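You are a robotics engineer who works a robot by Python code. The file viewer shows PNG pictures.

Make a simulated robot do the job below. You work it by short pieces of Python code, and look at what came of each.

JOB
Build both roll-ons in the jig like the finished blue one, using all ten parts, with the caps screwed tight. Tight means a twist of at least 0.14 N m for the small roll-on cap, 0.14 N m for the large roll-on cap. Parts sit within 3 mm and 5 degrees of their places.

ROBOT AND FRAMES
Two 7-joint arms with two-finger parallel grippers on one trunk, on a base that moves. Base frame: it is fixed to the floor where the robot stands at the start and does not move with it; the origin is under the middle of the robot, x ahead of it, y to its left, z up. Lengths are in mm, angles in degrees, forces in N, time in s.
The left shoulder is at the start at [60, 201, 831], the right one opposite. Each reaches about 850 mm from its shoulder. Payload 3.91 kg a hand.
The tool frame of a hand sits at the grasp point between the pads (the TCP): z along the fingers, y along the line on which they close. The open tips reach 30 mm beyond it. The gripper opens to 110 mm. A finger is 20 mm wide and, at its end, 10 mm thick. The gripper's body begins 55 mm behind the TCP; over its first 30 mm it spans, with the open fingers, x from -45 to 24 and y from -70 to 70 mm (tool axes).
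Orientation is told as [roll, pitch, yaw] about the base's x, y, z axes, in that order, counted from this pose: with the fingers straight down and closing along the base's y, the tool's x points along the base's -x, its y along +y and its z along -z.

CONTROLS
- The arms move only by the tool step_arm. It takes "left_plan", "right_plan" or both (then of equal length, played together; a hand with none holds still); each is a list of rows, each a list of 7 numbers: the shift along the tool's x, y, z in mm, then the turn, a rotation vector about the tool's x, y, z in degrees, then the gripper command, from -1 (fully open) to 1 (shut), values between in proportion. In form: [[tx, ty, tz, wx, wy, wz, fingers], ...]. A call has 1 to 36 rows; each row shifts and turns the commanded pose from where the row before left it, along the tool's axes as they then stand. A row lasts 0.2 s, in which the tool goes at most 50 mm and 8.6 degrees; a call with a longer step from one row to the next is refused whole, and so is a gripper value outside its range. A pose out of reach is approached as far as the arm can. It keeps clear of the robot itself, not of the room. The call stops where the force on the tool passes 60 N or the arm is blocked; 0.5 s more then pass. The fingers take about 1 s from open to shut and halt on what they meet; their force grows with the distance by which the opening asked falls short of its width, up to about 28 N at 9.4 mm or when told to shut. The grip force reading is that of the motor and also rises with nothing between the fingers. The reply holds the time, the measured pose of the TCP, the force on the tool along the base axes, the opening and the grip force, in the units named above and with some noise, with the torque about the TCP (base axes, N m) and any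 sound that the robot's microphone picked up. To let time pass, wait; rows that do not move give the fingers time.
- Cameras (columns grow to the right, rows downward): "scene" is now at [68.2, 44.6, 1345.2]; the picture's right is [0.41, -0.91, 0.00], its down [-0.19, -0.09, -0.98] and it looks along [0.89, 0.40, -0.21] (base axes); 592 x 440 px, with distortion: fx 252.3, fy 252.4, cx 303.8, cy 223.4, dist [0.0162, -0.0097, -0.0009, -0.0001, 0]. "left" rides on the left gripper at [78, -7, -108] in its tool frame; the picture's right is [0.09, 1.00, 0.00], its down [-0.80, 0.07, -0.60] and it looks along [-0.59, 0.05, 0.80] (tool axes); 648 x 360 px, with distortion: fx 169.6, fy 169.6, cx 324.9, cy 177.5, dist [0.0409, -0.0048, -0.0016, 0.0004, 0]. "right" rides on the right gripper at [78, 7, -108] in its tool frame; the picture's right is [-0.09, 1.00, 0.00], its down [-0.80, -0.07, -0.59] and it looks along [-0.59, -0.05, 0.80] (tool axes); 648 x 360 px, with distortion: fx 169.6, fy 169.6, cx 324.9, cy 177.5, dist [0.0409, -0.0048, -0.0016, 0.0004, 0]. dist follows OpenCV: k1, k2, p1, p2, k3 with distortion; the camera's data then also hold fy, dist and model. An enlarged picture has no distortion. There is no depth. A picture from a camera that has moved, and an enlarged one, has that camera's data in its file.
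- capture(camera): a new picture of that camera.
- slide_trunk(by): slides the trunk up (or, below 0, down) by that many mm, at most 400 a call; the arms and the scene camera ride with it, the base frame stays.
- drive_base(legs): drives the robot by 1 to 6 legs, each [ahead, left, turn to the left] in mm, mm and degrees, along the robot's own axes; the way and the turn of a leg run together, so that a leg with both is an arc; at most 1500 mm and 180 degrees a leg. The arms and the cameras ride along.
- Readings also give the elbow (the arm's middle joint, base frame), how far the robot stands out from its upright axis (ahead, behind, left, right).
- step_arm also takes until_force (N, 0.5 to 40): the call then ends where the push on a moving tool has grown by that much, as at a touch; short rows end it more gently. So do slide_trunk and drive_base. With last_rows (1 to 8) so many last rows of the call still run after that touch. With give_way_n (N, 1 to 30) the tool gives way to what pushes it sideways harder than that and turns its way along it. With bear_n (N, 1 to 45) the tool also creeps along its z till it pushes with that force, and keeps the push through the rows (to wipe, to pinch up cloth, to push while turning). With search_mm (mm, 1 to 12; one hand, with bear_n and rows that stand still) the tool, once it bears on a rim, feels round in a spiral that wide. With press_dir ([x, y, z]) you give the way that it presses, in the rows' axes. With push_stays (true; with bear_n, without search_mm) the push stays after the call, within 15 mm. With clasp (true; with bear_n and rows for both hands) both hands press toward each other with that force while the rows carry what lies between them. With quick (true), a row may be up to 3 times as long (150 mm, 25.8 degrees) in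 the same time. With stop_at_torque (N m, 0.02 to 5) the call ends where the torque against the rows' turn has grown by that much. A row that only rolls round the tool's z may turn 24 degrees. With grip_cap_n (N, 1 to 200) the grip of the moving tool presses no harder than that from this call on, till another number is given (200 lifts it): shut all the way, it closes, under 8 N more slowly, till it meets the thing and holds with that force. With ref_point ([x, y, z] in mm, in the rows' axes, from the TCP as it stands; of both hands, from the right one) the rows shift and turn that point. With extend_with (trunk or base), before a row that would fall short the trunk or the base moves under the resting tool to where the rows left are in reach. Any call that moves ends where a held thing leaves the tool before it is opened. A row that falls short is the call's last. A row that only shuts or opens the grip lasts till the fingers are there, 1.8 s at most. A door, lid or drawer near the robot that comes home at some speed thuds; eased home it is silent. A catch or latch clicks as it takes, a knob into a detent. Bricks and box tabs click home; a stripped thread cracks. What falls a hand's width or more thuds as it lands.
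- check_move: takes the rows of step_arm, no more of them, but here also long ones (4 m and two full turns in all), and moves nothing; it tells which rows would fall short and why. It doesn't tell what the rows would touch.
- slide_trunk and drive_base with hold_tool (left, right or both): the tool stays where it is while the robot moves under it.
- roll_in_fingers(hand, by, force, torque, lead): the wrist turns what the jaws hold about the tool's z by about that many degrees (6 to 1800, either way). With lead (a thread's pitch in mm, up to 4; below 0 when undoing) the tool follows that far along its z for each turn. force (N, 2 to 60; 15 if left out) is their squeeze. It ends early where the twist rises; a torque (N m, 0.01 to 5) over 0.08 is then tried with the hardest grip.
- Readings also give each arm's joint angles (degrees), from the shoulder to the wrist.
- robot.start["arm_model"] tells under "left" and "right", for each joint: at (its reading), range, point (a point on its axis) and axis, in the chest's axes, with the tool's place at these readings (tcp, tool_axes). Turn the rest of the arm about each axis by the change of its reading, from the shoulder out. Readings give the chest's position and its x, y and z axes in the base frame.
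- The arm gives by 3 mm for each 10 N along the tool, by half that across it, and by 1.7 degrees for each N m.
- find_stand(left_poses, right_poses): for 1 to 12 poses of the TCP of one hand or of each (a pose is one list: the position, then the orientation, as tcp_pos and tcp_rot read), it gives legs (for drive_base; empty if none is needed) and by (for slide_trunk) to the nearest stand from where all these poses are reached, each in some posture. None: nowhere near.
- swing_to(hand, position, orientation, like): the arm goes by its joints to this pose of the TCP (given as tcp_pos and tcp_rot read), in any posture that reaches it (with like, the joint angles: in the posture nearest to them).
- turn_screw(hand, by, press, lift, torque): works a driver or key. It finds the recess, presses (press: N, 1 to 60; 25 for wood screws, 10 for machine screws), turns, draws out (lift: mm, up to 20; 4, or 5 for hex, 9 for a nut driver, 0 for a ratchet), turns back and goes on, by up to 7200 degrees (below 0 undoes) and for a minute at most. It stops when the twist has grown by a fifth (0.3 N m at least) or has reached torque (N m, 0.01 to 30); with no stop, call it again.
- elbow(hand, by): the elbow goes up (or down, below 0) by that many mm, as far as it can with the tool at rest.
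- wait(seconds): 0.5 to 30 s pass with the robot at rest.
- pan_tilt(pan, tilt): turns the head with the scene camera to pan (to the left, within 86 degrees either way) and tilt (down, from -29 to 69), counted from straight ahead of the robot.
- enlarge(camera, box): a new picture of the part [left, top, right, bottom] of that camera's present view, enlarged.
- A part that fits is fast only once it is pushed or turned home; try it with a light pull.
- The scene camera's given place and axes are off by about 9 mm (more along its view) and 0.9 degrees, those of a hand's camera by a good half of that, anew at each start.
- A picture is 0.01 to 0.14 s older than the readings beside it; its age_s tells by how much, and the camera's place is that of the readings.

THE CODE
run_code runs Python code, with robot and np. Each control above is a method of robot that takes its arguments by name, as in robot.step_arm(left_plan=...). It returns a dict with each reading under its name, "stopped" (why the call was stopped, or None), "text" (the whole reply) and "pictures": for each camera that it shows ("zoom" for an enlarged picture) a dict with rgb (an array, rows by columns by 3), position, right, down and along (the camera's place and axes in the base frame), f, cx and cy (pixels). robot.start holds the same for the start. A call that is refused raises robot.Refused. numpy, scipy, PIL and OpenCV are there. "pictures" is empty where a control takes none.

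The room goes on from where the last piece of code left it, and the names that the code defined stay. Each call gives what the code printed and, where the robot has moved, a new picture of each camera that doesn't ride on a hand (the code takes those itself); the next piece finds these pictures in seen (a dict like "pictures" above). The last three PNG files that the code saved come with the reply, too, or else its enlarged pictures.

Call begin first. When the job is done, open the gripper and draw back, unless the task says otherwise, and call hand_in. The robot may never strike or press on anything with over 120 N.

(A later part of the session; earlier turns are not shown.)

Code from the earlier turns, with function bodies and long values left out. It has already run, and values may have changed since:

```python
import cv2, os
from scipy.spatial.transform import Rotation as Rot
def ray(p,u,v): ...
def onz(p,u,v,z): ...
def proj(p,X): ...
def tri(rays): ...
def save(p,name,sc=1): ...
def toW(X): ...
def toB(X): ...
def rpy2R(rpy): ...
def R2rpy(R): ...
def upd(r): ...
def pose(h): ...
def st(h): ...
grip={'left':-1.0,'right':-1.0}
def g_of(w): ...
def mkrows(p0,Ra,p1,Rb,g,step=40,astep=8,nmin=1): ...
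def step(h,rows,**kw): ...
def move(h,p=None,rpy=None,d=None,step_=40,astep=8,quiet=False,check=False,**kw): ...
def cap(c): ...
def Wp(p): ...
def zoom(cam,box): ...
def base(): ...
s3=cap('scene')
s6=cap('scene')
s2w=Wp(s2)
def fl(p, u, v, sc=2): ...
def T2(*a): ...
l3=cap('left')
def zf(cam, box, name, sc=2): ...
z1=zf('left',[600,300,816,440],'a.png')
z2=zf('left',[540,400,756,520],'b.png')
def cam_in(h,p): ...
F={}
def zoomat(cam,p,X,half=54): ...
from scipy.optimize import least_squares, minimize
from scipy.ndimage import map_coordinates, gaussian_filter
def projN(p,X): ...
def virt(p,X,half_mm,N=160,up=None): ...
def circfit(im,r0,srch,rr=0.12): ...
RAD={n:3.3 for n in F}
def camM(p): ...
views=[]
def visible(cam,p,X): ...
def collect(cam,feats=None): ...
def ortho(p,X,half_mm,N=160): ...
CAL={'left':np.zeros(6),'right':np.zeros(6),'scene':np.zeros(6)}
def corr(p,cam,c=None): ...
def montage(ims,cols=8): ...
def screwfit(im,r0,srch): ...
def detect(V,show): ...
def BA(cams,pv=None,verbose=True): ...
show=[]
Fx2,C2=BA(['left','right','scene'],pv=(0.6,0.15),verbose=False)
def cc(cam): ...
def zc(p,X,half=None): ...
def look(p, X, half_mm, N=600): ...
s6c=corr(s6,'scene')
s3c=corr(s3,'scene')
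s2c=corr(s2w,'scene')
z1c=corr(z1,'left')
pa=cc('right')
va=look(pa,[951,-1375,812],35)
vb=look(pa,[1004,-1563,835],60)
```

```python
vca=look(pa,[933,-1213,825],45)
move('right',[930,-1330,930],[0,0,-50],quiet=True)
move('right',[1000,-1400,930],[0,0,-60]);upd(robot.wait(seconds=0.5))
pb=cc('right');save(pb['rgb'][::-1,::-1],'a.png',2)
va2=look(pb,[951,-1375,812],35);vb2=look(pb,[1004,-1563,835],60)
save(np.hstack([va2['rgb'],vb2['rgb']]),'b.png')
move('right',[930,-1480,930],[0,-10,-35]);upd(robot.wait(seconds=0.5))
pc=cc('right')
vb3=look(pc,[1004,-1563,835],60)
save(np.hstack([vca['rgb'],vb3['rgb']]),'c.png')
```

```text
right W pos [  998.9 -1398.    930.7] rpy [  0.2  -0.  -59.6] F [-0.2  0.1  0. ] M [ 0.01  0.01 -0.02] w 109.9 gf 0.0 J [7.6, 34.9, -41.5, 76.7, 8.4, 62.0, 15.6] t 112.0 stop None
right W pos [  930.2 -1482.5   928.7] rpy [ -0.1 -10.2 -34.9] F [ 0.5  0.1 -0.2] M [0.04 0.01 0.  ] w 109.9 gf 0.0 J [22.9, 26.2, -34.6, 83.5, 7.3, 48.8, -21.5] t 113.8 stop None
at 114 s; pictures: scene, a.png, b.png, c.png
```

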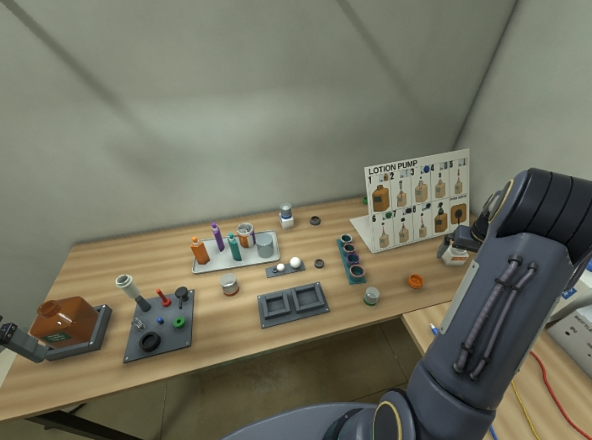

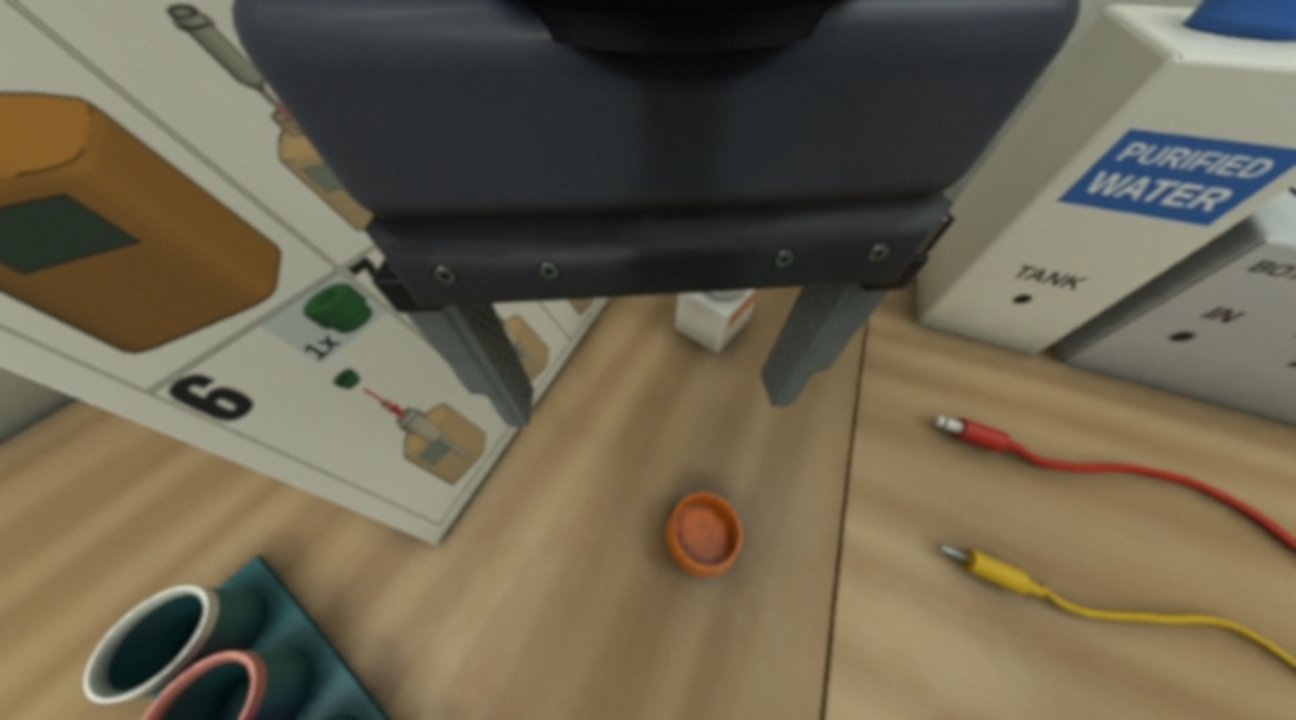

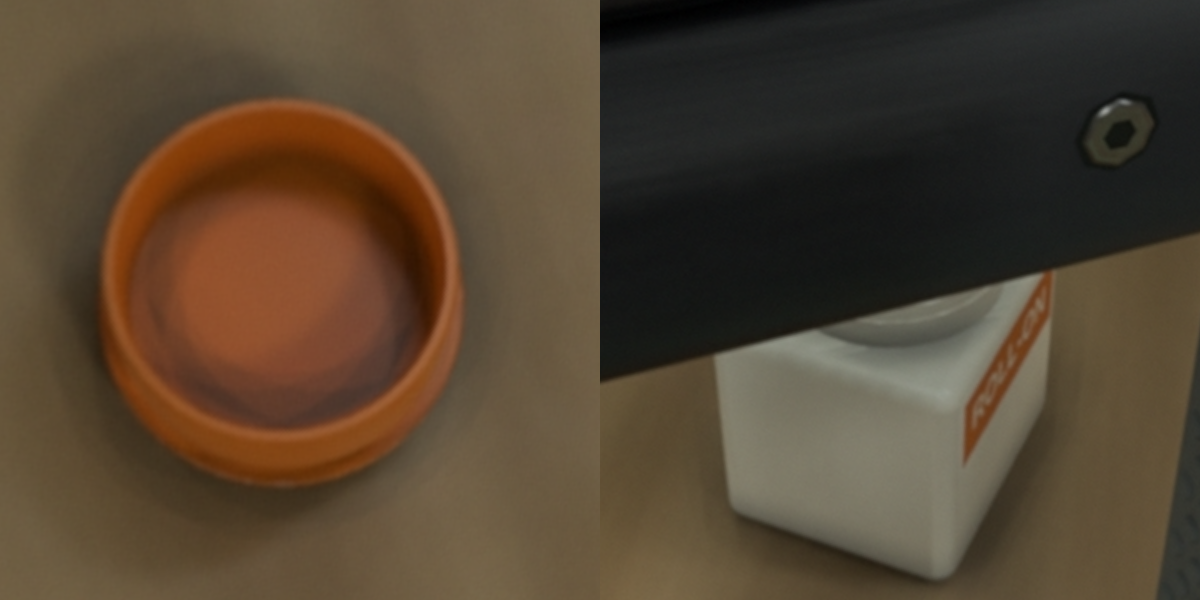

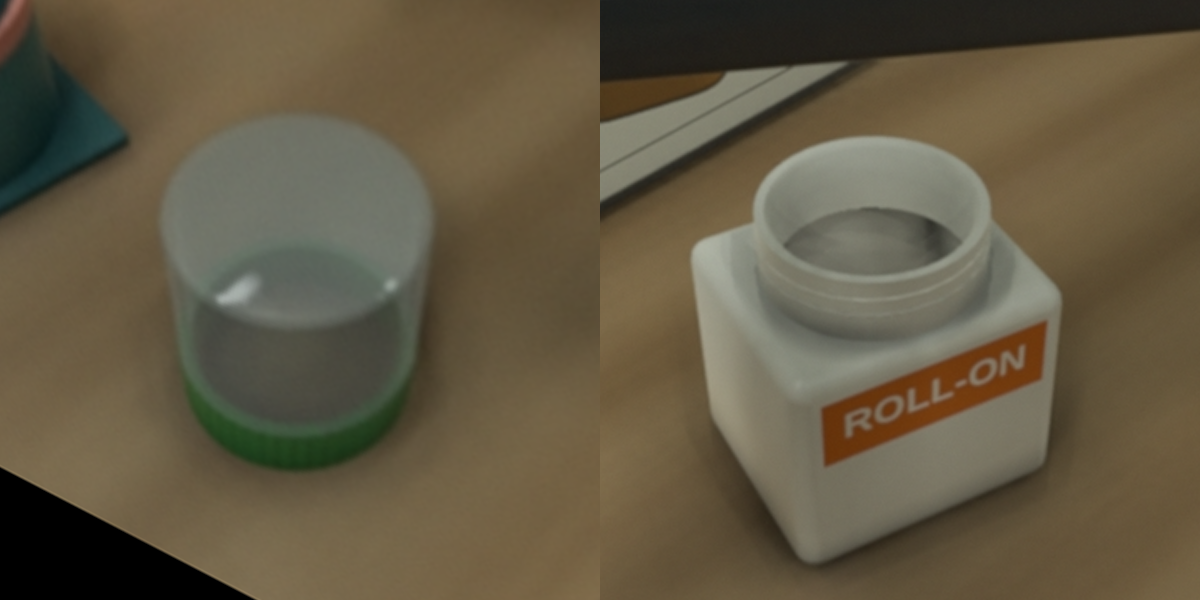

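```python
def frame(ax):
    ax=np.array(ax,float);ax/=np.linalg.norm(ax);e1=np.cross([0,1,0],ax);e1/=np.linalg.norm(e1);return e1,np.cross(ax,e1),ax
def circ(c,r,z,cam,a0=-180,a1=180,ax=(0,0,1),n=None):
    e1,e2,e3=frame(ax);c=np.array(c,float)+z*e3;v=cam-c;ph=np.arctan2(v@e2,v@e1)
    n=n or max(6,int(abs(a1-a0)/5));t=ph+np.radians(np.linspace(a0,a1,n))
    return c+r*(np.cos(t)[:,None]*e1+np.sin(t)[:,None]*e2)
def sil(c,r,z0,z1,cam,ax=(0,0,1),n=10,sides=(-1,1)):
    e1,e2,e3=frame(ax);c=np.array(c,float);v=cam-c;D=np.hypot(v@e1,v@e2);ph=np.arctan2(v@e2,v@e1);out=[]
    for s in sides:
        t=ph+s*np.arccos(min(1,r/D));out.append(c+r*(np.cos(t)*e1+np.sin(t)*e2)+np.linspace(z0,z1,n)[:,None]*e3)
    return out
def seg(a,b,n=16): return np.linspace(np.array(a,float),np.array(b,float),n)
def _lab(p):
    if '_lab' not in p:
        lab=cv2.cvtColor(p['rgb'].astype(np.float32)/255,cv2.COLOR_RGB2LAB)
        p['_lab']=np.stack([gaussian_filter(lab[...,i],1.5) for i in range(3)],-1)
    return p['_lab']
def efit(model,P,free,pics,rng=(14,9,5,4),name='fit.png',thr=0.12,prior=None,quiet=False):
    P=dict(P);P0=dict(P)
    def pts(Q):
        return [[projN(p,c) for c in model(Q,p['position'],i)] for i,p in enumerate(pics)]
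    for R_ in rng:
        cur=pts(P);tg=[]
        for p,cs in zip(pics,cur):
            lab=_lab(p)
            for c in cs:
                t=np.gradient(c,axis=0);nn=np.stack([-t[:,1],t[:,0]],1);nn/=np.linalg.norm(nn,axis=1)[:,None]+1e-9
                s=np.arange(-R_-1,R_+1.01,0.25);xy=c[:,None]+s[None,:,None]*nn[:,None];tt=np.stack([nn[:,1],-nn[:,0]],1)
                prof=sum(np.stack([map_coordinates(lab[...,k],[xy[...,1]+o*tt[:,1:2],xy[...,0]+o*tt[:,0:1]],order=1,mode='nearest') for k in range(3)],-1) for o in(-3,-1.5,0,1.5,3))/5
                g=np.linalg.norm(prof[:,4:]-prof[:,:-4],axis=-1);s2=s[2:-2]
                gw=g*np.exp(-0.5*(s2/(R_*0.9))**2);j=gw.argmax(1)
                gj=g[np.arange(len(j)),j];ok=(gj>thr)&(j>0)&(j<len(s2)-1)&(c[:,0]>2)&(c[:,1]>2)&(c[:,0]<lab.shape[1]-3)&(c[:,1]<lab.shape[0]-3)
                tg.append((c+s2[j][:,None]*nn,nn,ok*np.sqrt(np.minimum(gj,0.8)/0.8)))
        def res(x):
            Q=dict(P);Q.update(zip(free,x));cs=[c for cc_ in pts(Q) for c in cc_]
            r=np.concatenate([((c-t)*nn).sum(1)*w for c,(t,nn,w) in zip(cs,tg)])
            return np.r_[r,[(Q[k]-P0[k])/((prior or {}).get(k,20)) for k in free]]
        if free:
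            o=least_squares(res,[P[k] for k in free],loss='cauchy',f_scale=1.2);P.update(zip(free,map(float,o.x)))
    ims=[]
    for p,cs in zip(pics,pts(P)):
        im=p['rgb'].copy()
        for c in cs:
            for q in c: cv2.circle(im,(int(q[0]*16),int(q[1]*16)),20,(0,255,255),-1,cv2.LINE_AA,4)
        ims.append(im)
    if name: save(np.hstack(ims),name)
    if not quiet: print({k:round(P[k],2) for k in (free or P)},'med res',round(float(np.median(np.abs(o.fun))),2) if free else '')
    return P
def axof(Q): return np.array([np.tan(np.radians(Q.get('tx',0))),np.tan(np.radians(Q.get('ty',0))),1.])
def m_hous(Q,cam,i):
    c=[Q['x'],Q['y'],Q['z']];ax=axof(Q)
    out=[circ(c,Q['r'],Q['h'],cam,100,260,ax),circ(c,Q['ri'],Q['h'],cam,-70,70,ax)]
    v=cam-np.array(c);el=np.degrees(np.arctan2(v[2],np.hypot(v[0],v[1])))
    if el<60:
        out+=sil(c,Q['r'],Q['zf']+8,Q['h']-1,cam,ax)+[circ(c,Q['rf'],Q['zf'],cam,55,100,ax),circ(c,Q['rf'],Q['zf'],cam,-100,-55,ax),circ(c,Q['rp'],0,cam,-45,45,ax)]
    return out
HO=dict(x=951,y=-1375,z=800.3,r=19.7,ri=18.5,h=27,rf=21.5,zf=9,rp=17.5)
print(tri([ray(va,298,198),ray(va2,281,270)]))
X,_=tri([ray(va,298,198),ray(va2,281,270)]);HO.update(x=X[0],y=X[1],h=X[2]-800.3)
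HO=efit(m_hous,HO,['x','y','r','ri','h','rf','zf','rp'],[va,va2],name='a.png')
def m_cap(Q,cam,i):
    c=[Q['x'],Q['y'],Q['z']];ax=axof(Q)
    return [circ(c,Q['r'],Q['h'],cam,75,285,ax),circ(c,Q['rb'],0,cam,-70,70,ax),circ(c,Q['rb'],Q['hb'],cam,-60,60,ax)]+sil(c,Q['r'],Q['hb']+8,Q['h']-3,cam,ax)
X=onz(vca,297,468,800.3);print(X)
CG=dict(x=933,y=-1212,z=800.3,r=18,rb=18.5,h=48,hb=10)
CG=efit(m_cap,CG,['x','y','r','h','rb','hb'],[vca],rng=(25,18,12,8,5),name='b.png')
for nm,(u,v) in dict(a=(212,562),b=(446,462),c=(110,415)).items(): print(nm,onz(vb3,u,v,801))
for nm,(u,v) in dict(a=(315,546),b=(462,458),c=(114,495)).items(): print(nm,onz(vb,u,v,801))
```

```text
(array([  952.27559241, -1376.27985327,   824.5064848 ]), [0.6075381232111621, 0.6075381232111585])
{'x': 952.56, 'y': -1376.73, 'r': 19.18, 'ri': 18.6, 'h': 24.6, 'rf': 21.7, 'zf': 9.38, 'rp': 19.57} med res 0.62
[  922.56435891 -1201.22862199   800.3       ]
{'x': 935.31, 'y': -1214.86, 'r': 19.01, 'h': 41.53, 'rb': 19.14, 'hb': -0.01} med res 0.23
a [  987.86129244 -1523.65700374   801.        ]
b [  973.37019819 -1576.0475988    801.        ]
c [ 1032.89012518 -1533.85882089   801.        ]
a [  986.99800966 -1519.85665512   801.        ]
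b [  972.66062741 -1574.08055047   801.        ]
c [ 1032.3244573  -1532.65481125   801.        ]
at 114 s; pictures: a.png, b.png
```

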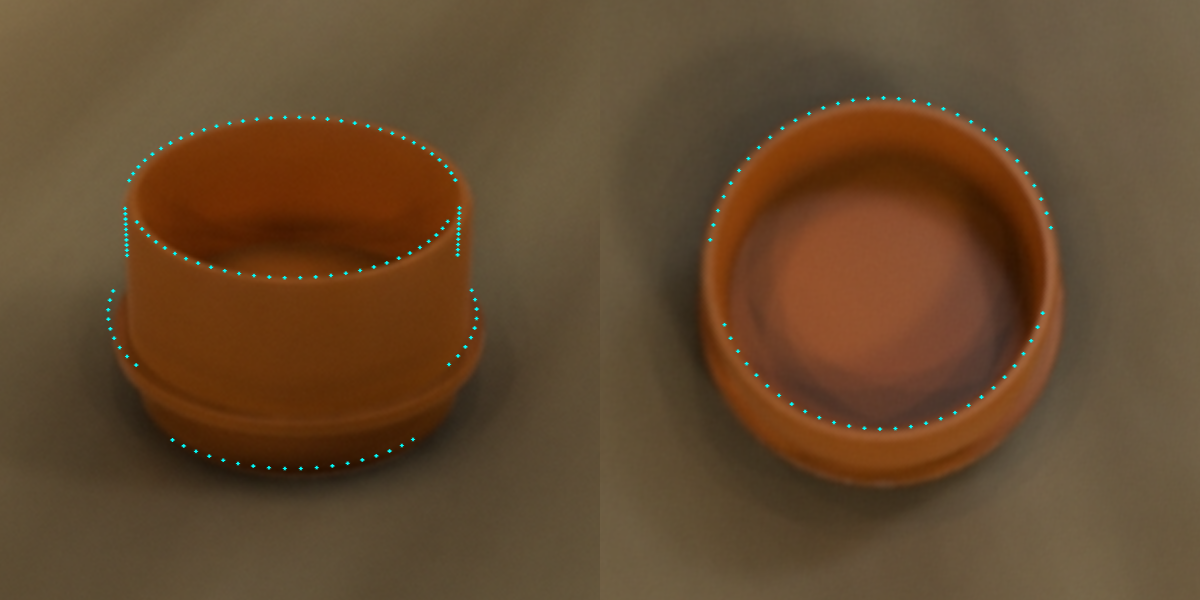

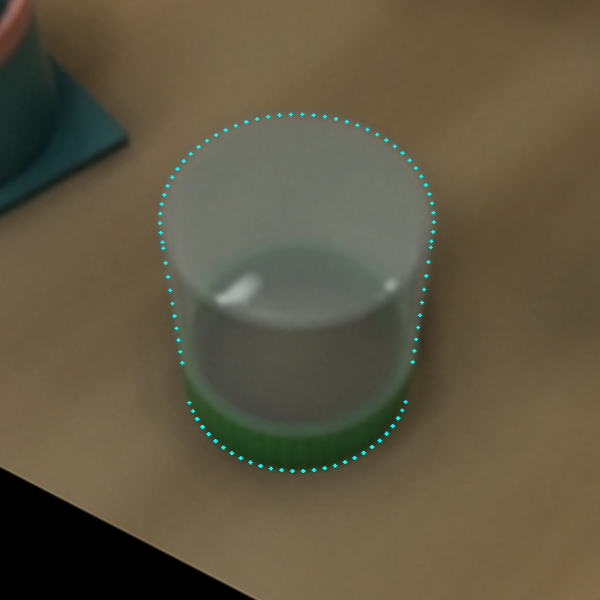

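```python
def botR(Q): return Rot.from_euler('xyz',[Q.get('rx',0),Q.get('ry',0),Q['yaw']],degrees=True).as_matrix()
def boxsil(Q,cam,ref=None,zmin=0,zmax=1e9,tops=True):
    R=botR(Q);c=np.array([Q['x'],Q['y'],Q['z']])+R[:,2]*Q['hb']/2;rc=Q['rc'];hd=np.array([Q['a'],Q['b'],Q['hb']/2])
    ref=ref or Q;Rr=botR(ref);cr=np.array([ref['x'],ref['y'],ref['z']])+Rr[:,2]*ref['hb']/2;vr=Rr.T@(cam-cr);hr=np.array([ref['a'],ref['b'],ref['hb']/2])
    v=R.T@(cam-c);out=[]
    for k in range(3):
        i,j=[m for m in range(3) if m!=k]
        for si in(-1,1):
            for sj in(-1,1):
                fi=si*vr[i]>hr[i];fj=sj*vr[j]>hr[j]
                if fi==fj: continue
                if k!=2 and sj==1 and not tops: continue
                if k!=2 and sj==-1 and zmin>0: continue
                e=np.zeros(3);e[i]=si*(hd[i]-rc);e[j]=sj*(hd[j]-rc);w=v-e;w[k]=0;D=np.linalg.norm(w);w/=D
                t=np.zeros(3);t[i],t[j]=-w[j],w[i];o=np.zeros(3);o[i]=si;o[j]=sj
                if t@o<0:t=-t
                nrm=w*rc/D+t*np.sqrt(1-(rc/D)**2);lo,hi=-(hd[k]-rc),hd[k]-rc
                if k==2: lo=max(lo,zmin-hd[2]);hi=min(hi,zmax-hd[2])
                P=np.tile(e+rc*nrm,(14,1));P[:,k]=np.linspace(lo,hi,14);out.append(c+P@R.T)
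    return out
def neck(Q,cam):
    R=botR(Q);c=[Q['x'],Q['y'],Q['z']]
    return [circ(c,Q['r'],Q['h'],cam,105,255,R[:,2]),circ(c,Q['ri'],Q['h'],cam,-70,70,R[:,2])]
BO=dict(x=1003,y=-1554,z=800.3,yaw=-14.8,a=24.5,b=29,hb=50,rc=4,r=22,ri=19.5,h=65,dx=0,dy=0)
X=onz(vb3,272,207,865);print(X)
def m_bo(Q,cam,i):
    Q=dict(Q)
    if i==1: Q['x']+=Q['dx'];Q['y']+=Q['dy'];return boxsil(Q,cam,BO,zmax=35,tops=False)
    return boxsil(Q,cam,BO,tops=False)+neck(Q,cam)
BO=efit(m_bo,BO,['x','y','yaw','a','b','r','ri','h','dx','dy'],[vb3,vb],rng=(20,14,9,5,4),name='a.png',prior=dict(dx=0.5,dy=0.5))
for nm,(u,v) in dict(a=(93,255),b=(462,296),c=(200,392)).items():
    print(nm,[ (z,(botR(BO).T@(onz(vb3,u,v,z)-[BO['x'],BO['y'],0]))[:2].round(1)) for z in(846,850,854)])
```

```text
[ 1001.37482549 -1553.54161731   865.        ]
{'x': 1002.63, 'y': -1554.55, 'yaw': -15.27, 'a': 24.7, 'b': 28.57, 'r': 21.85, 'ri': 19.46, 'h': 63.82, 'dx': -0.12, 'dy': 2.12} med res 0.21
a [(846, array([23.5, 27.2])), (850, array([18.9, 28.7])), (854, array([14.3, 30.2]))]
b [(846, array([-21.1, -29.2])), (850, array([-24.7, -26.4])), (854, array([-28.4, -23.7]))]
c [(846, array([-20.2,  25.1])), (850, array([-23.9,  26.6])), (854, array([-27.5,  28.2]))]
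at 114 s; pictures: a.png
```

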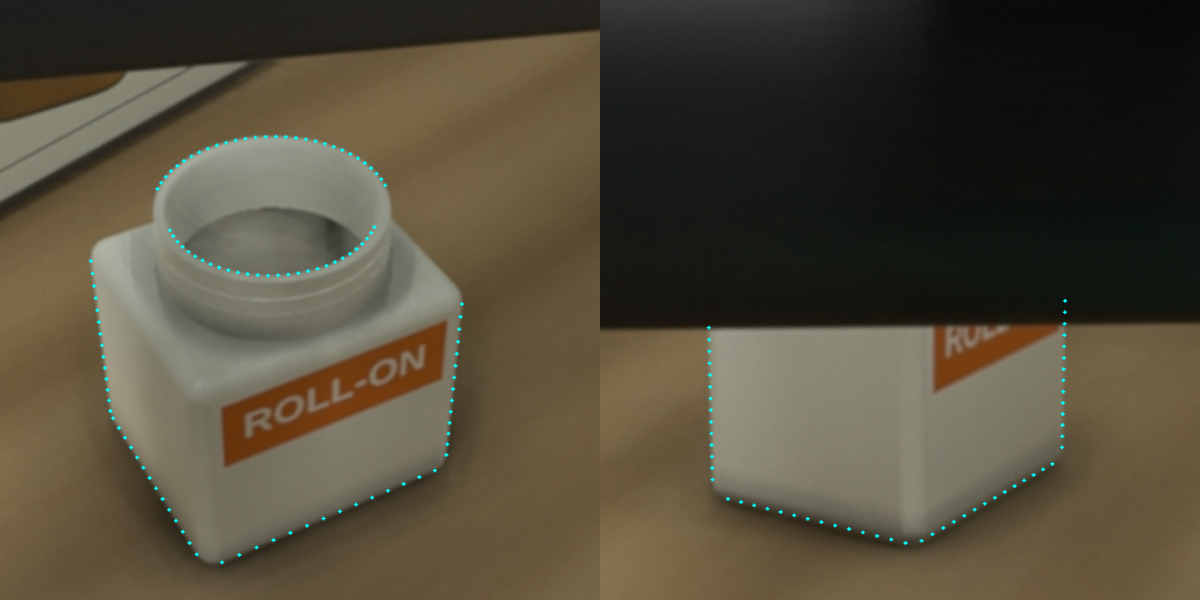

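```python
LM=['j_fl','j_fr','j_bl','j_br','p_fr','p_br']
def loc(cam,feats=None,sig=(0.8,0.18),show=None,quiet=False):
    p0=cap(cam);p=corr(p0,cam);p['cam']=cam;obs=[]
    for n in (feats or LM):
        if not visible(cam,p,F[n]): continue
        z=zc(p,F[n]);N=160
        if n.startswith('ball'):
            half=RAD[n]*1.9;vp=virt(z,F[n],half,N);q,s=circfit(vp['rgb'],RAD[n]/half*N/2,14,0.03);o,d=ray(vp,q[0],q[1]);X=o+d*200;ok=s>2.75;im=vp['rgb']
        else:
            half=14 if cam!='scene' else 20;im=ortho(z,F[n],half,N);q,s=screwfit(im,3.9/half*N/2,30)
            X=F[n]+np.array([-(q[1]-79.5),-(q[0]-79.5),0])/80*half;ok=s>0.64
        if ok: obs.append((n,z,proj(z,X)))
    def res(c):
        r=[]
        for n,z,uv in obs:
            zz=corr(z,cam,c);r+=list((proj(zz,F[n])-uv)*((F[n]-zz['position'])@zz['along'])/zz['f']/0.1)
        return np.r_[r,c[:3]/sig[0],c[3:]/sig[1]]
    o=least_squares(res,np.zeros(6),loss='soft_l1',f_scale=2)
    if not quiet: print(cam,'loc',[x[0] for x in obs],o.x.round(2),'rms',round(float(np.sqrt(np.mean(o.fun[:-6]**2))*0.1),3) if obs else None)
    q=corr(p,cam,o.x);q['n']=len(obs);return q
move('left',[950,-800,1020],[0,0,0],quiet=True)
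move('left',[1040,-985,930],[0,0,0]);upd(robot.wait(seconds=0.5))
pj=loc('left',LM+['ballS','ballL'])
zj1=zc(pj,[985,-935,815],85);zj2=zc(pj,[985,-1028,815],85)
vj1=look(pj,[985,-935,815],50);vj2=look(pj,[985,-1028,815],50)
save(np.hstack([vj1['rgb'],vj2['rgb']]),'a.png')
move('left',[1000,-900,900],[0,-10,-55]);upd(robot.wait(seconds=0.5))
pj2=loc('left',LM+['ballS','ballL'])
vj3=look(pj2,[985,-935,815],50);vj4=look(pj2,[985,-1028,815],50)
save(np.hstack([vj3['rgb'],vj4['rgb']]),'b.png')
vrs=look(pj2,[1103,-1105,808],30);vrs0=look(pj,[1103,-1105,808],30)
save(np.hstack([vrs['rgb'],vrs0['rgb']]),'c.png')
```

```text
left W pos [1041.5 -985.7  930.6] rpy [ 0.4 -0.1  0.2] F [ 0.2 -0.9 -0.4] M [ 0.01  0.01 -0.01] w 109.5 gf 0.0 J [-34.9, 57.4, 2.3, 69.0, -19.9, 67.3, 46.5] t 118.9 stop None
left loc ['j_fl', 'j_fr', 'j_bl', 'j_br', 'p_fr', 'p_br', 'ballS', 'ballL'] [ 0.98  0.7   0.25 -0.14 -0.03  0.08] rms 0.061
left W pos [1001.4 -898.   898.8] rpy [  0.2  -9.9 -55.1] F [-0.2 -0.   0.8] M [-0.03  0.03  0.04] w 109.5 gf 0.0 J [-18.1, 42.9, 13.3, 99.7, -33.3, 43.6, -2.7] t 121.4 stop None
left loc ['j_fl', 'j_bl'] [ 0.33  0.77  0.04 -0.16  0.04  0.08] rms 0.011
at 122 s; pictures: scene, a.png, b.png, c.png
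```

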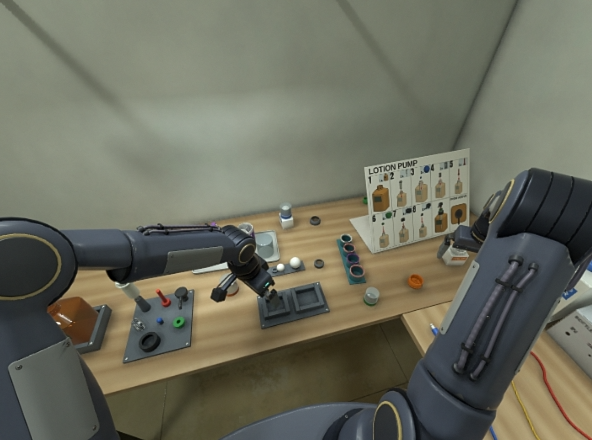

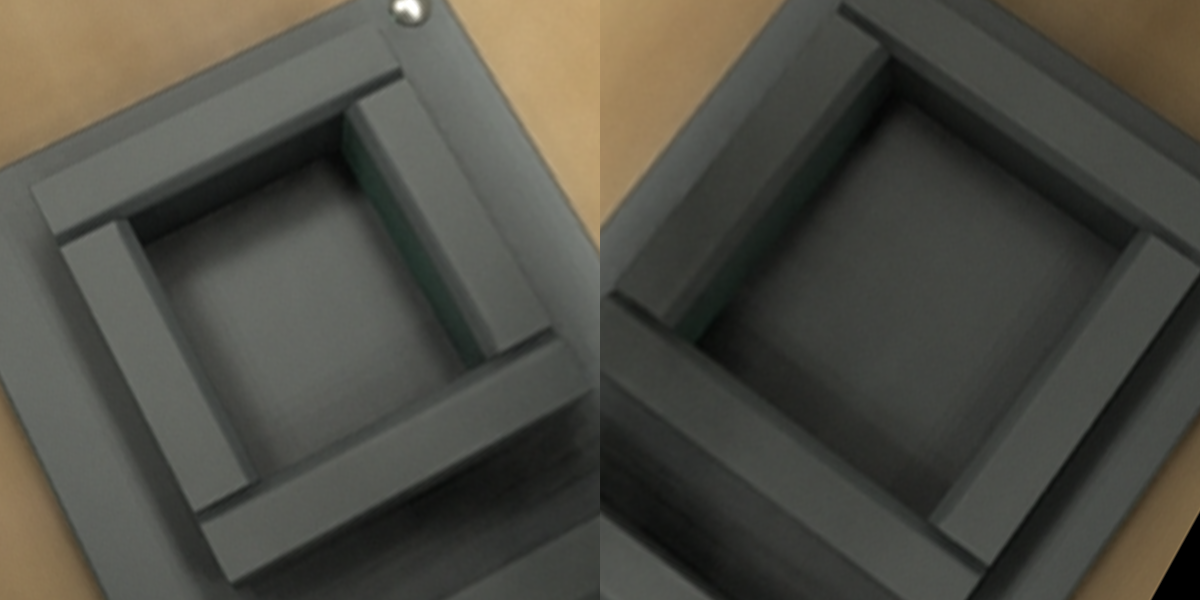

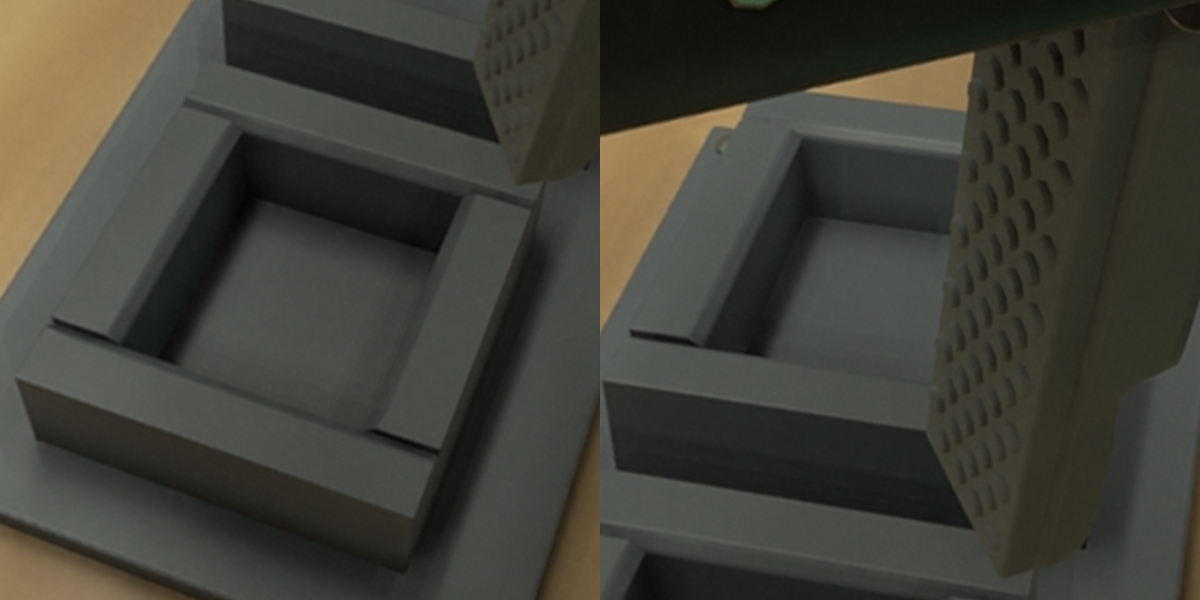

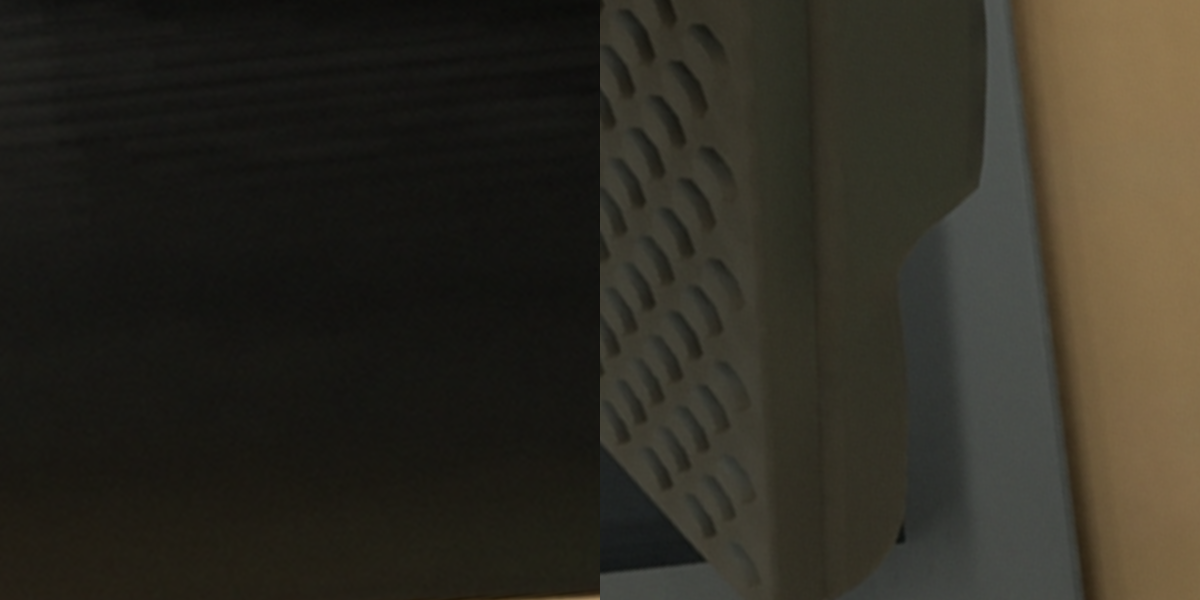

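```python
print(tri([ray(vj1,30,186),ray(vj3,15,378)]))
print(tri([ray(vj1,116,220),ray(vj3,107,332)]))
print(tri([ray(vj1,245,485),ray(vj3,229,123)]))
print(tri([ray(vj1,498,350),ray(vj3,473,195)]))
print(tri([ray(vj2,338,3),ray(vj4,0,0)]) if 0 else '')
print(tri([ray(vj2,331,518),ray(vj4,91,335)]),tri([ray(vj2,389,564),ray(vj4,30,330)]))
print('floor',tri([ray(vj2,305,100),ray(vj4,212,217)]))
for nm,(u,v) in dict(a=(116,220),b=(245,485),c=(498,350),d=(356,103)).items(): print('S',nm,onz(vj1,u,v,821.5).round(1))
for nm,(u,v) in dict(a=(331,518),b=(552,232),c=(278,43),d=(60,318)).items(): print('L',nm,onz(vj2,u,v,821.5).round(1))
o1=ortho(vj1,[985,-938,821.5],45,600);o2=ortho(vj2,[985,-1026,821.5],45,600)
save(np.clip(np.hstack([o1,o2]).astype(float)*1.8,0,255).astype(np.uint8),'a.png')
```

```text
(array([ 978.42632502, -896.36470842,  852.81094113]), [27.64321798217732, 27.643217982177234])
(array([ 981.83143393, -908.66927597,  841.24629937]), [20.126027975541884, 20.126027975542012])
(array([ 981.61812633, -953.52694392,  839.07820091]), [21.068046249831177, 21.06804624983115])
(array([ 983.87273726, -958.94548832,  831.84708765]), [21.5330296492131, 21.53302964921336])

(array([ 981.76022405, -991.16934559,  843.2883748 ]), [24.360930725941326, 24.36093072594141]) (array([ 978.47155609, -984.25546913,  856.14958738]), [32.72986620494713, 32.72986620494736])
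floor (array([ 1007.92291246, -1059.8273211 ,   804.55590091]), [0.75835325894534, 0.7583532589454228])
S a [ 964.  -910.3  821.5]
S b [ 962.5 -959.   821.5]
S c [1008.3 -959.   821.5]
S d [1008.7 -910.9  821.5]
L a [  959.5 -1001.6   821.5]
L b [  957.5 -1060.4   821.5]
L c [ 1013.2 -1060.4   821.5]
L d [ 1013.6 -1001.6   821.5]
at 122 s; pictures: a.png
```

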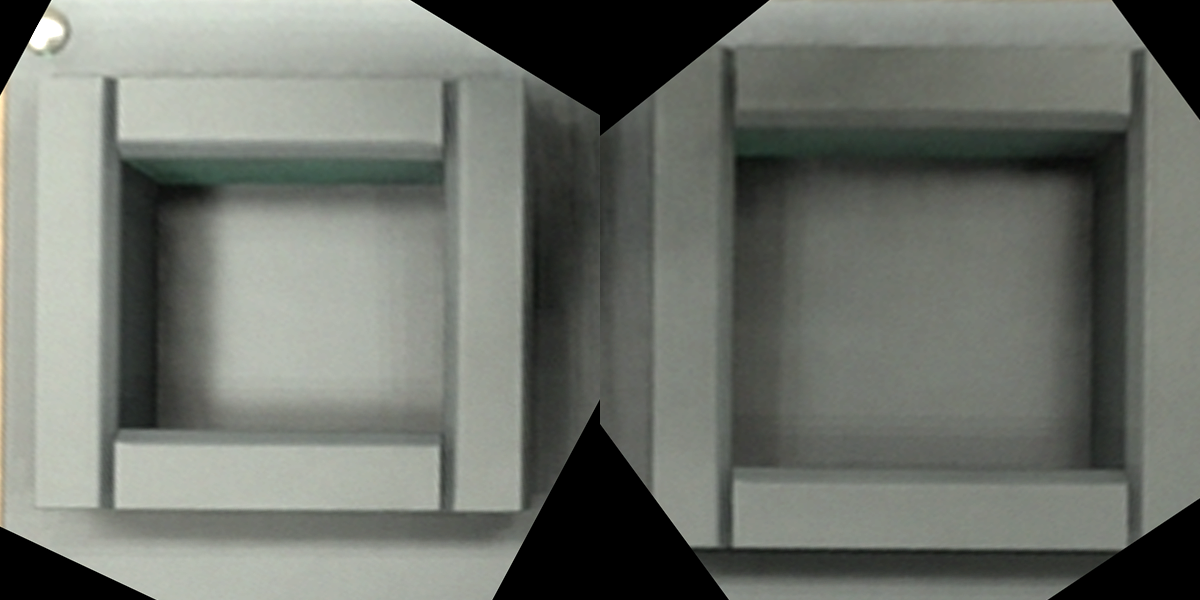

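```python
def m_pocket(Q,cam,i):
    R=Rot.from_euler('z',Q['yaw'],degrees=True).as_matrix();c=np.array([Q['x'],Q['y'],Q['z']]);a,b,w=Q['a'],Q['b'],Q['w'];out=[]
    for s in(-1,1):
        out+= [seg([s*a,-b+5,0],[s*a,b-5,0]),seg([-a-w+2,s*b,0],[a+w-2,s*b,0]),seg([s*(a+w),-b+4,0],[s*(a+w),b-4,0]),seg([-a-w+2,s*(b+w),0],[a+w-2,s*(b+w),0])]
    return [c+o@R.T for o in out]
print(tri([ray(vj1,498,350),ray(vj3,229,123)]),tri([ray(vj1,356,103),ray(vj3,107,332)]),tri([ray(vj1,245,485),ray(vj3,473,195)]))
PS=efit(m_pocket,dict(x=986.1,y=-935,z=821.5,yaw=-0.35,a=22.8,b=26.8,w=9.7),['x','y','z','yaw','a','b','w'],[vj1,vj3],rng=(6,5,4,3),name='a.png')
PL=efit(m_pocket,dict(x=985.45,y=-1030.9,z=PS['z'],yaw=-0.35,a=28,b=31.6,w=9.7),['x','y','z','yaw','a','b','w'],[vj2,vj4],rng=(6,5,4,3),name='b.png')
```

```text
(array([1007.64762275, -959.33452371,  824.36015397]), [0.01988175937060724, 0.019881759370436555]) (array([1007.99994676, -912.04661831,  824.86972155]), [0.08547489215107856, 0.08547489215090373]) (array([ 962.8557081 , -959.2899721 ,  824.43152977]), [0.4767320022265895, 0.4767320022268621])
{'x': 986.09, 'y': -934.99, 'z': 821.78, 'yaw': -0.33, 'a': 22.81, 'b': 26.79, 'w': 9.58} med res 0.43
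{'x': 985.28, 'y': -1030.49, 'z': 822.8, 'yaw': -0.32, 'a': 27.83, 'b': 31.71, 'w': 9.74} med res 0.19
at 122 s; pictures: a.png, b.png
```

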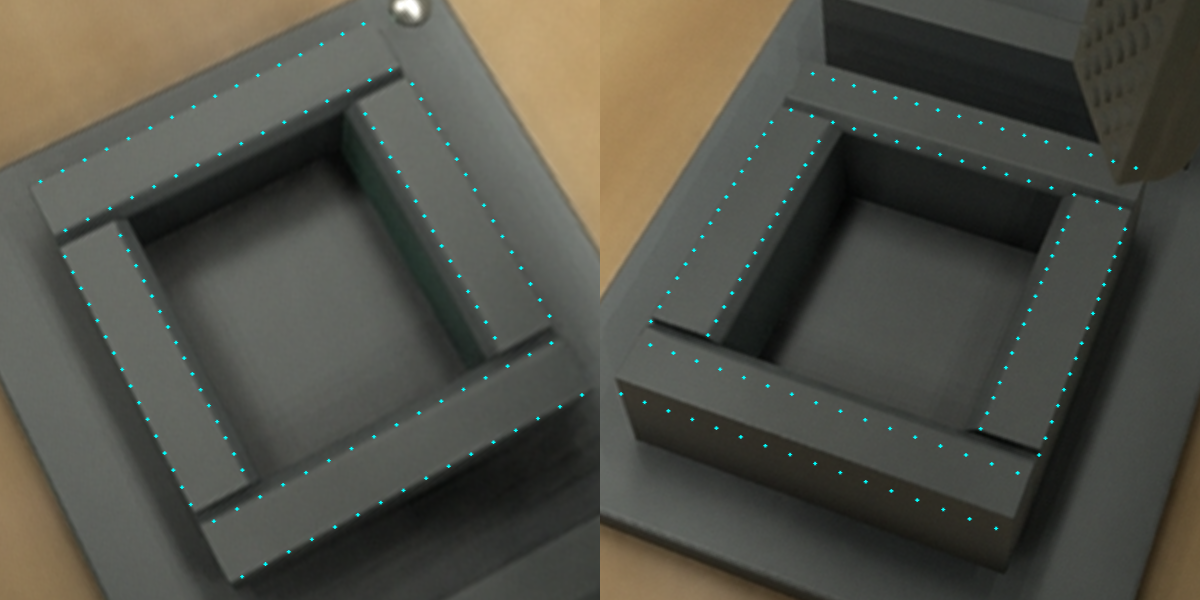

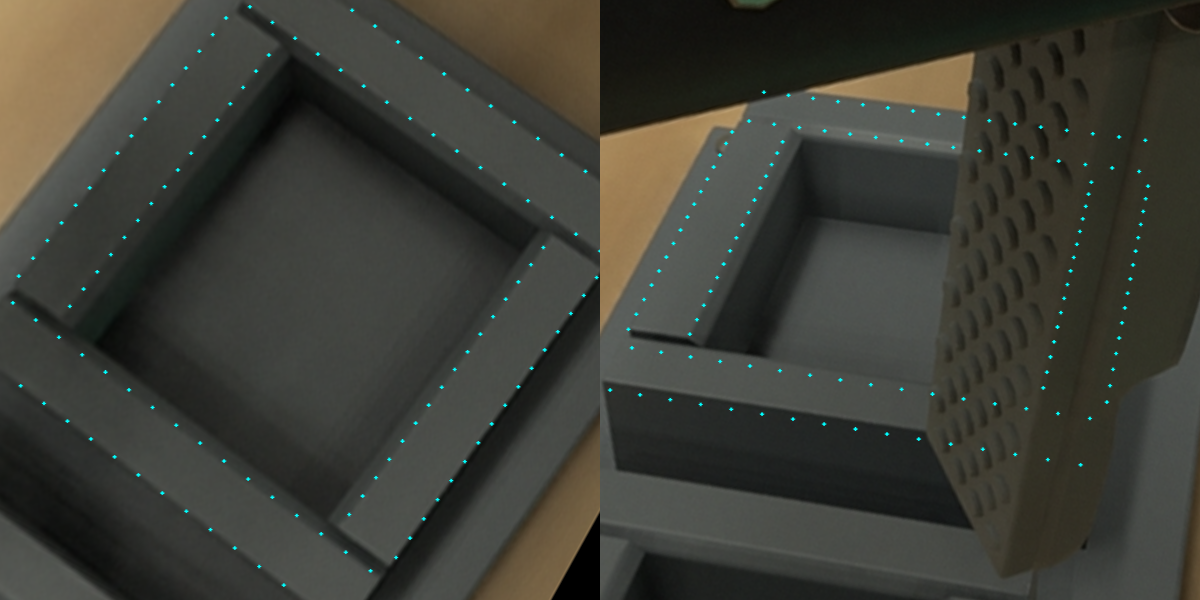

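```python
PS=efit(m_pocket,dict(x=985.7,y=-935.7,z=824.7,yaw=-0.35,a=22.5,b=26.5,w=9.5),['x','y','z','yaw','a','b','w'],[vj1,vj3],rng=(6,5,4,3),name=None)
PL=efit(m_pocket,dict(x=985.1,y=-1030.2,z=PS['z'],yaw=-0.35,a=27.5,b=31.4,w=9.5),['x','y','z','yaw','a','b','w'],[vj2,vj4],rng=(6,5,4,3),name='a.png')
move('left',[1050,-1010,900],[0,-15,-55]);upd(robot.wait(seconds=0.5))
pk=loc('left',LM+['ballS','ballL'])
vrs=look(pk,[1103,-1105,808],25)
move('left',[1010,-800,1000],[0,-10,0],quiet=True)
move('left',[1010,-810,910],[0,-15,0]);upd(robot.wait(seconds=0.5))
pk2=loc('left',LM+['ballS','ballL'])
vco=look(pk2,[1081,-813,825],45)
save(np.hstack([vrs['rgb'],vco['rgb']]),'b.png')
```

```text
{'x': 985.59, 'y': -935.64, 'z': 824.43, 'yaw': -0.36, 'a': 22.51, 'b': 26.46, 'w': 9.52} med res 0.26
{'x': 985.01, 'y': -1030.19, 'z': 824.49, 'yaw': -0.37, 'a': 27.55, 'b': 31.45, 'w': 9.68} med res 0.24
left W pos [ 1048.9 -1010.8   898.9] rpy [  0.  -14.7 -55. ] F [-1.5  0.2 -0.9] M [-0.02 -0.02 -0.01] w 109.5 gf 0.0 J [-26.3, 56.7, 14.1, 79.1, -32.3, 46.8, 0.1] t 123.1 stop None
left loc ['j_fr', 'j_br', 'ballS', 'ballL'] [-0.47 -0.69 -0.13  0.07  0.03  0.07] rms 0.069
left W pos [1008.3 -810.2  908. ] rpy [  0.  -15.3  -0.1] F [ 0.2 -0.1 -0.8] M [ 0.02  0.   -0.01] w 109.5 gf 0.1 J [-27.8, 34.1, -7.0, 109.6, -36.8, 34.8, 49.7] t 126.7 stop None
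left loc ['j_fl', 'j_bl', 'p_fr', 'ballS', 'ballL'] [-0.69 -0.09 -0.57 -0.02 -0.01 -0.04] rms 0.041
at 127 s; pictures: scene, a.png, b.png
```

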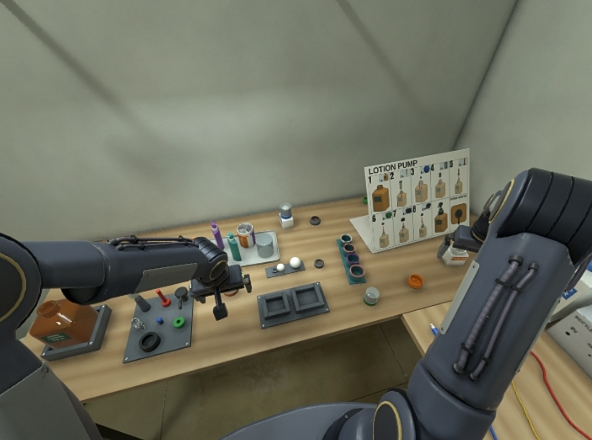

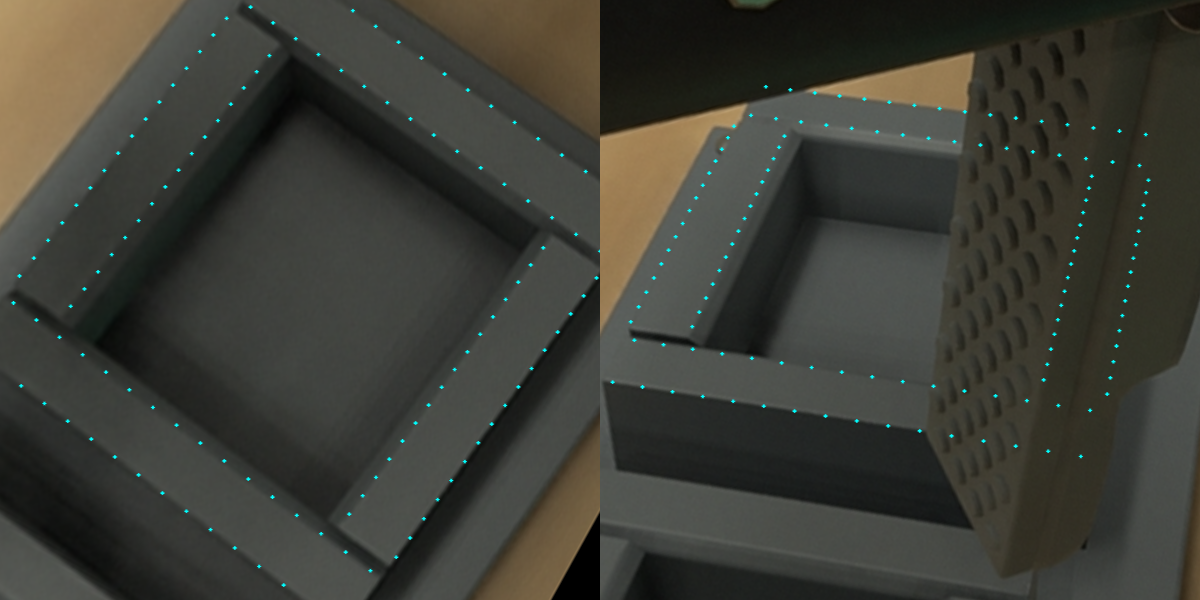

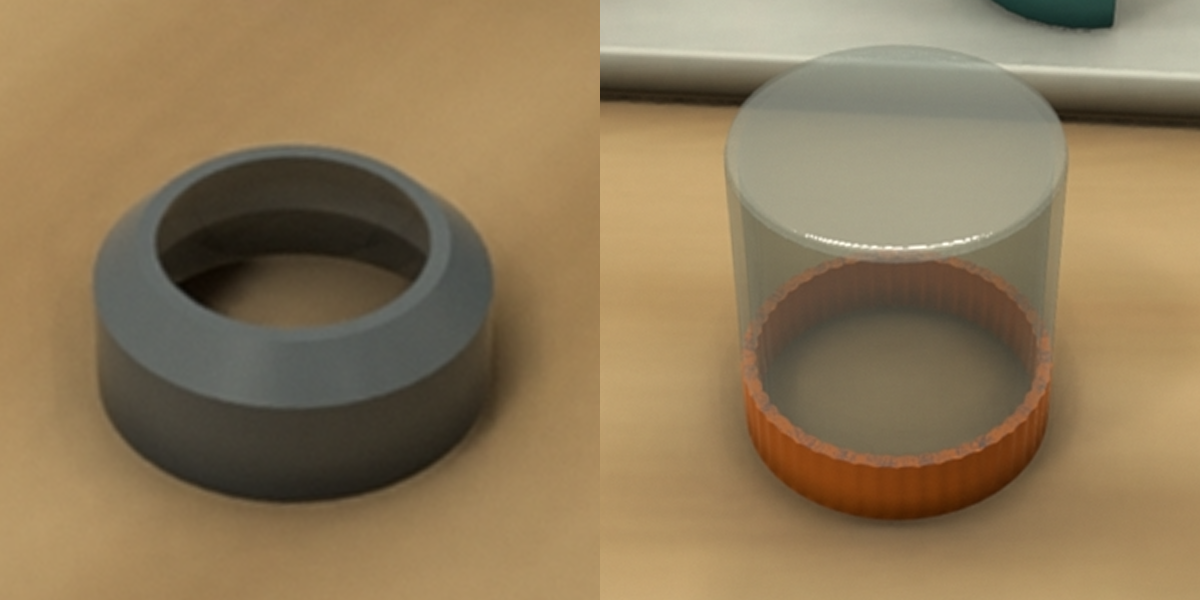

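```python
def m_ring(Q,cam,i):
    c=[Q['x'],Q['y'],Q['z']];ax=axof(Q)
    return [circ(c,Q['ri'],Q['h'],cam,-180,180,ax),circ(c,Q['r'],Q['hs'],cam,-120,120,ax),circ(c,Q['r'],0,cam,-65,65,ax)]
RS=efit(m_ring,dict(x=1103,y=-1105,z=800.3,r=16.3,ri=11,h=15.5,hs=10),['x','y','r','ri','h','hs'],[vrs],rng=(25,18,12,8,5),name='a.png')
CO=efit(m_cap,dict(x=1081,y=-813,z=800.3,r=24,rb=24.3,h=49,hb=12),['x','y','r','h','rb','hb'],[vco],rng=(25,18,12,8,5),name='b.png')
z2c=corr(z2,'left')
vs_=virt(z2c,[1326,-1040,850],65,700,up=np.array([0,0,1.]));save(vs_,'c.png')
```

```text
{'x': 1103.5, 'y': -1104.72, 'r': 16.57, 'ri': 11.99, 'h': 14.87, 'hs': 10.25} med res 0.25
{'x': 1083.17, 'y': -812.47, 'r': 24.1, 'h': 52.47, 'rb': 24.21, 'hb': 11.93} med res 0.25
at 127 s; pictures: a.png, b.png, c.png
```

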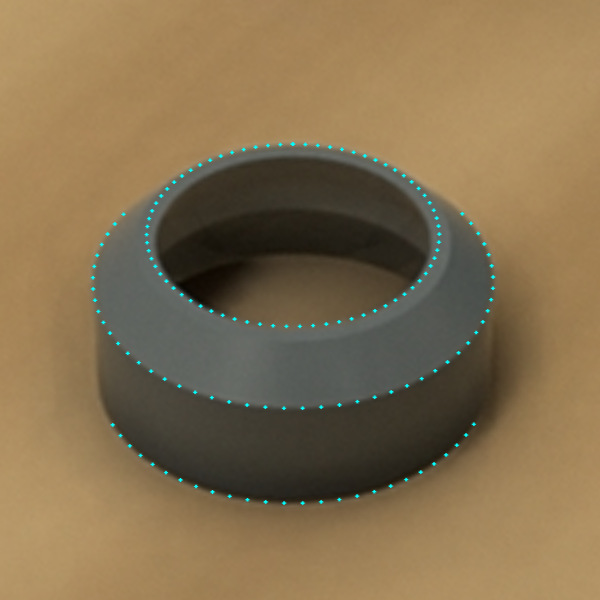

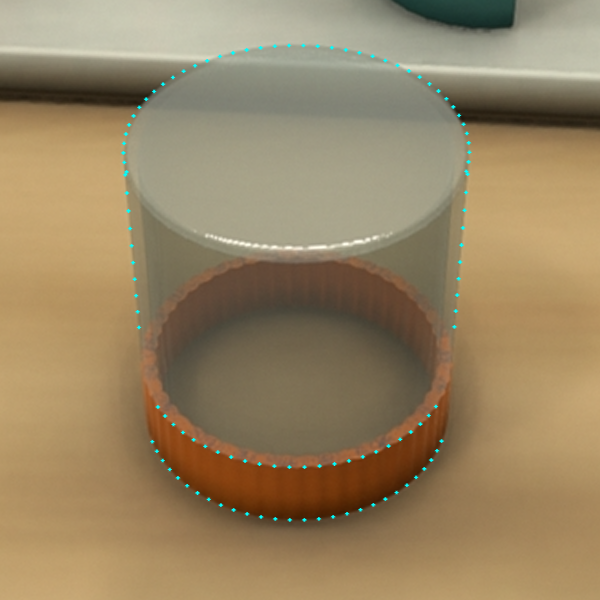

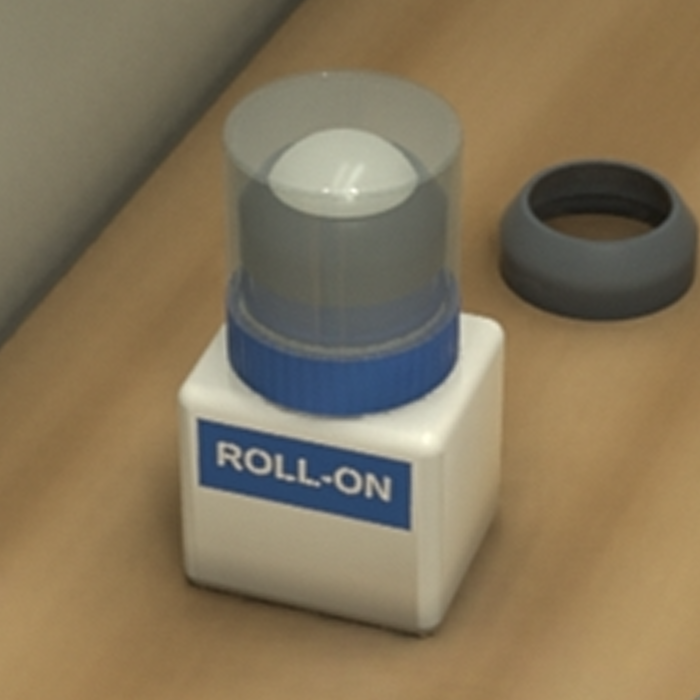

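```python
TC={}
for h in('left','right'):
    ps=[];Rs=[]
    for V in views:
        if V['cam']==h:
            P,R=V['tcp'];q=corr(V['p'],h);ps.append(R.T@(q['position']-P));Rs.append(R.T@camM(q))
    TC[h]=(np.mean(ps,0),Rot.from_matrix(np.array(Rs)).mean().as_matrix());print(h,TC[h][0].round(2),np.std(ps,0).round(2))
def tcp_from(p):
    t,M=TC[p['cam']];R=Rot.from_matrix(camM(p)).as_matrix()@M.T;return p['position']-R@t,R
def setgrip(h,w,cap_n=None,extra=0):
    grip[h]=g_of(w);kw={} if cap_n is None else dict(grip_cap_n=cap_n)
    r=step(h,[[0,0,0,0,0,0,grip[h]]]*(1+extra),**kw);st(h);return r
def settle(t=0.5): return upd(robot.wait(seconds=t))
move('left',[950,-750,1020],[0,0,0],quiet=True)
move('left',[850,-520,1100],[0,0,0],quiet=True)
move('right',[990,-1550,930],[0,0,-15.3],quiet=True)
move('right',[1002.6,-1554.5,915],[0,0,-15.3]);settle()
p=cc('right');print(tcp_from(p)[0].round(1),pose('right')[0].round(1))
v=look(p,[1003,-1554,835],55)
def m_b(ref):
    return lambda Q,cam,i: boxsil(Q,cam,ref,tops=False)+neck(Q,cam)
BO1=efit(m_b(BO),BO,['x','y','yaw'],[v],name='a.png')
```

```text
left [  84.59   -3.54 -115.24] [1.06 0.93 0.85]
right [  82.8     9.35 -108.48] [0.96 0.82 0.56]
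right W pos [ 1001.  -1555.1   913.9] rpy [  0.   -0.1 -15.5] F [-0.5  0.1 -0.3] M [ 0.01 -0.02  0.  ] w 109.9 gf 0.1 J [37.0, 50.2, -27.3, 37.5, 8.8, 78.8, -37.3] t 132.7 stop None
[ 1000.9 -1555.3   915.1] [ 1000.9 -1555.2   913.9]
{'x': 1002.52, 'y': -1554.79, 'yaw': -14.49} med res 0.31
at 133 s; pictures: scene, a.png
```

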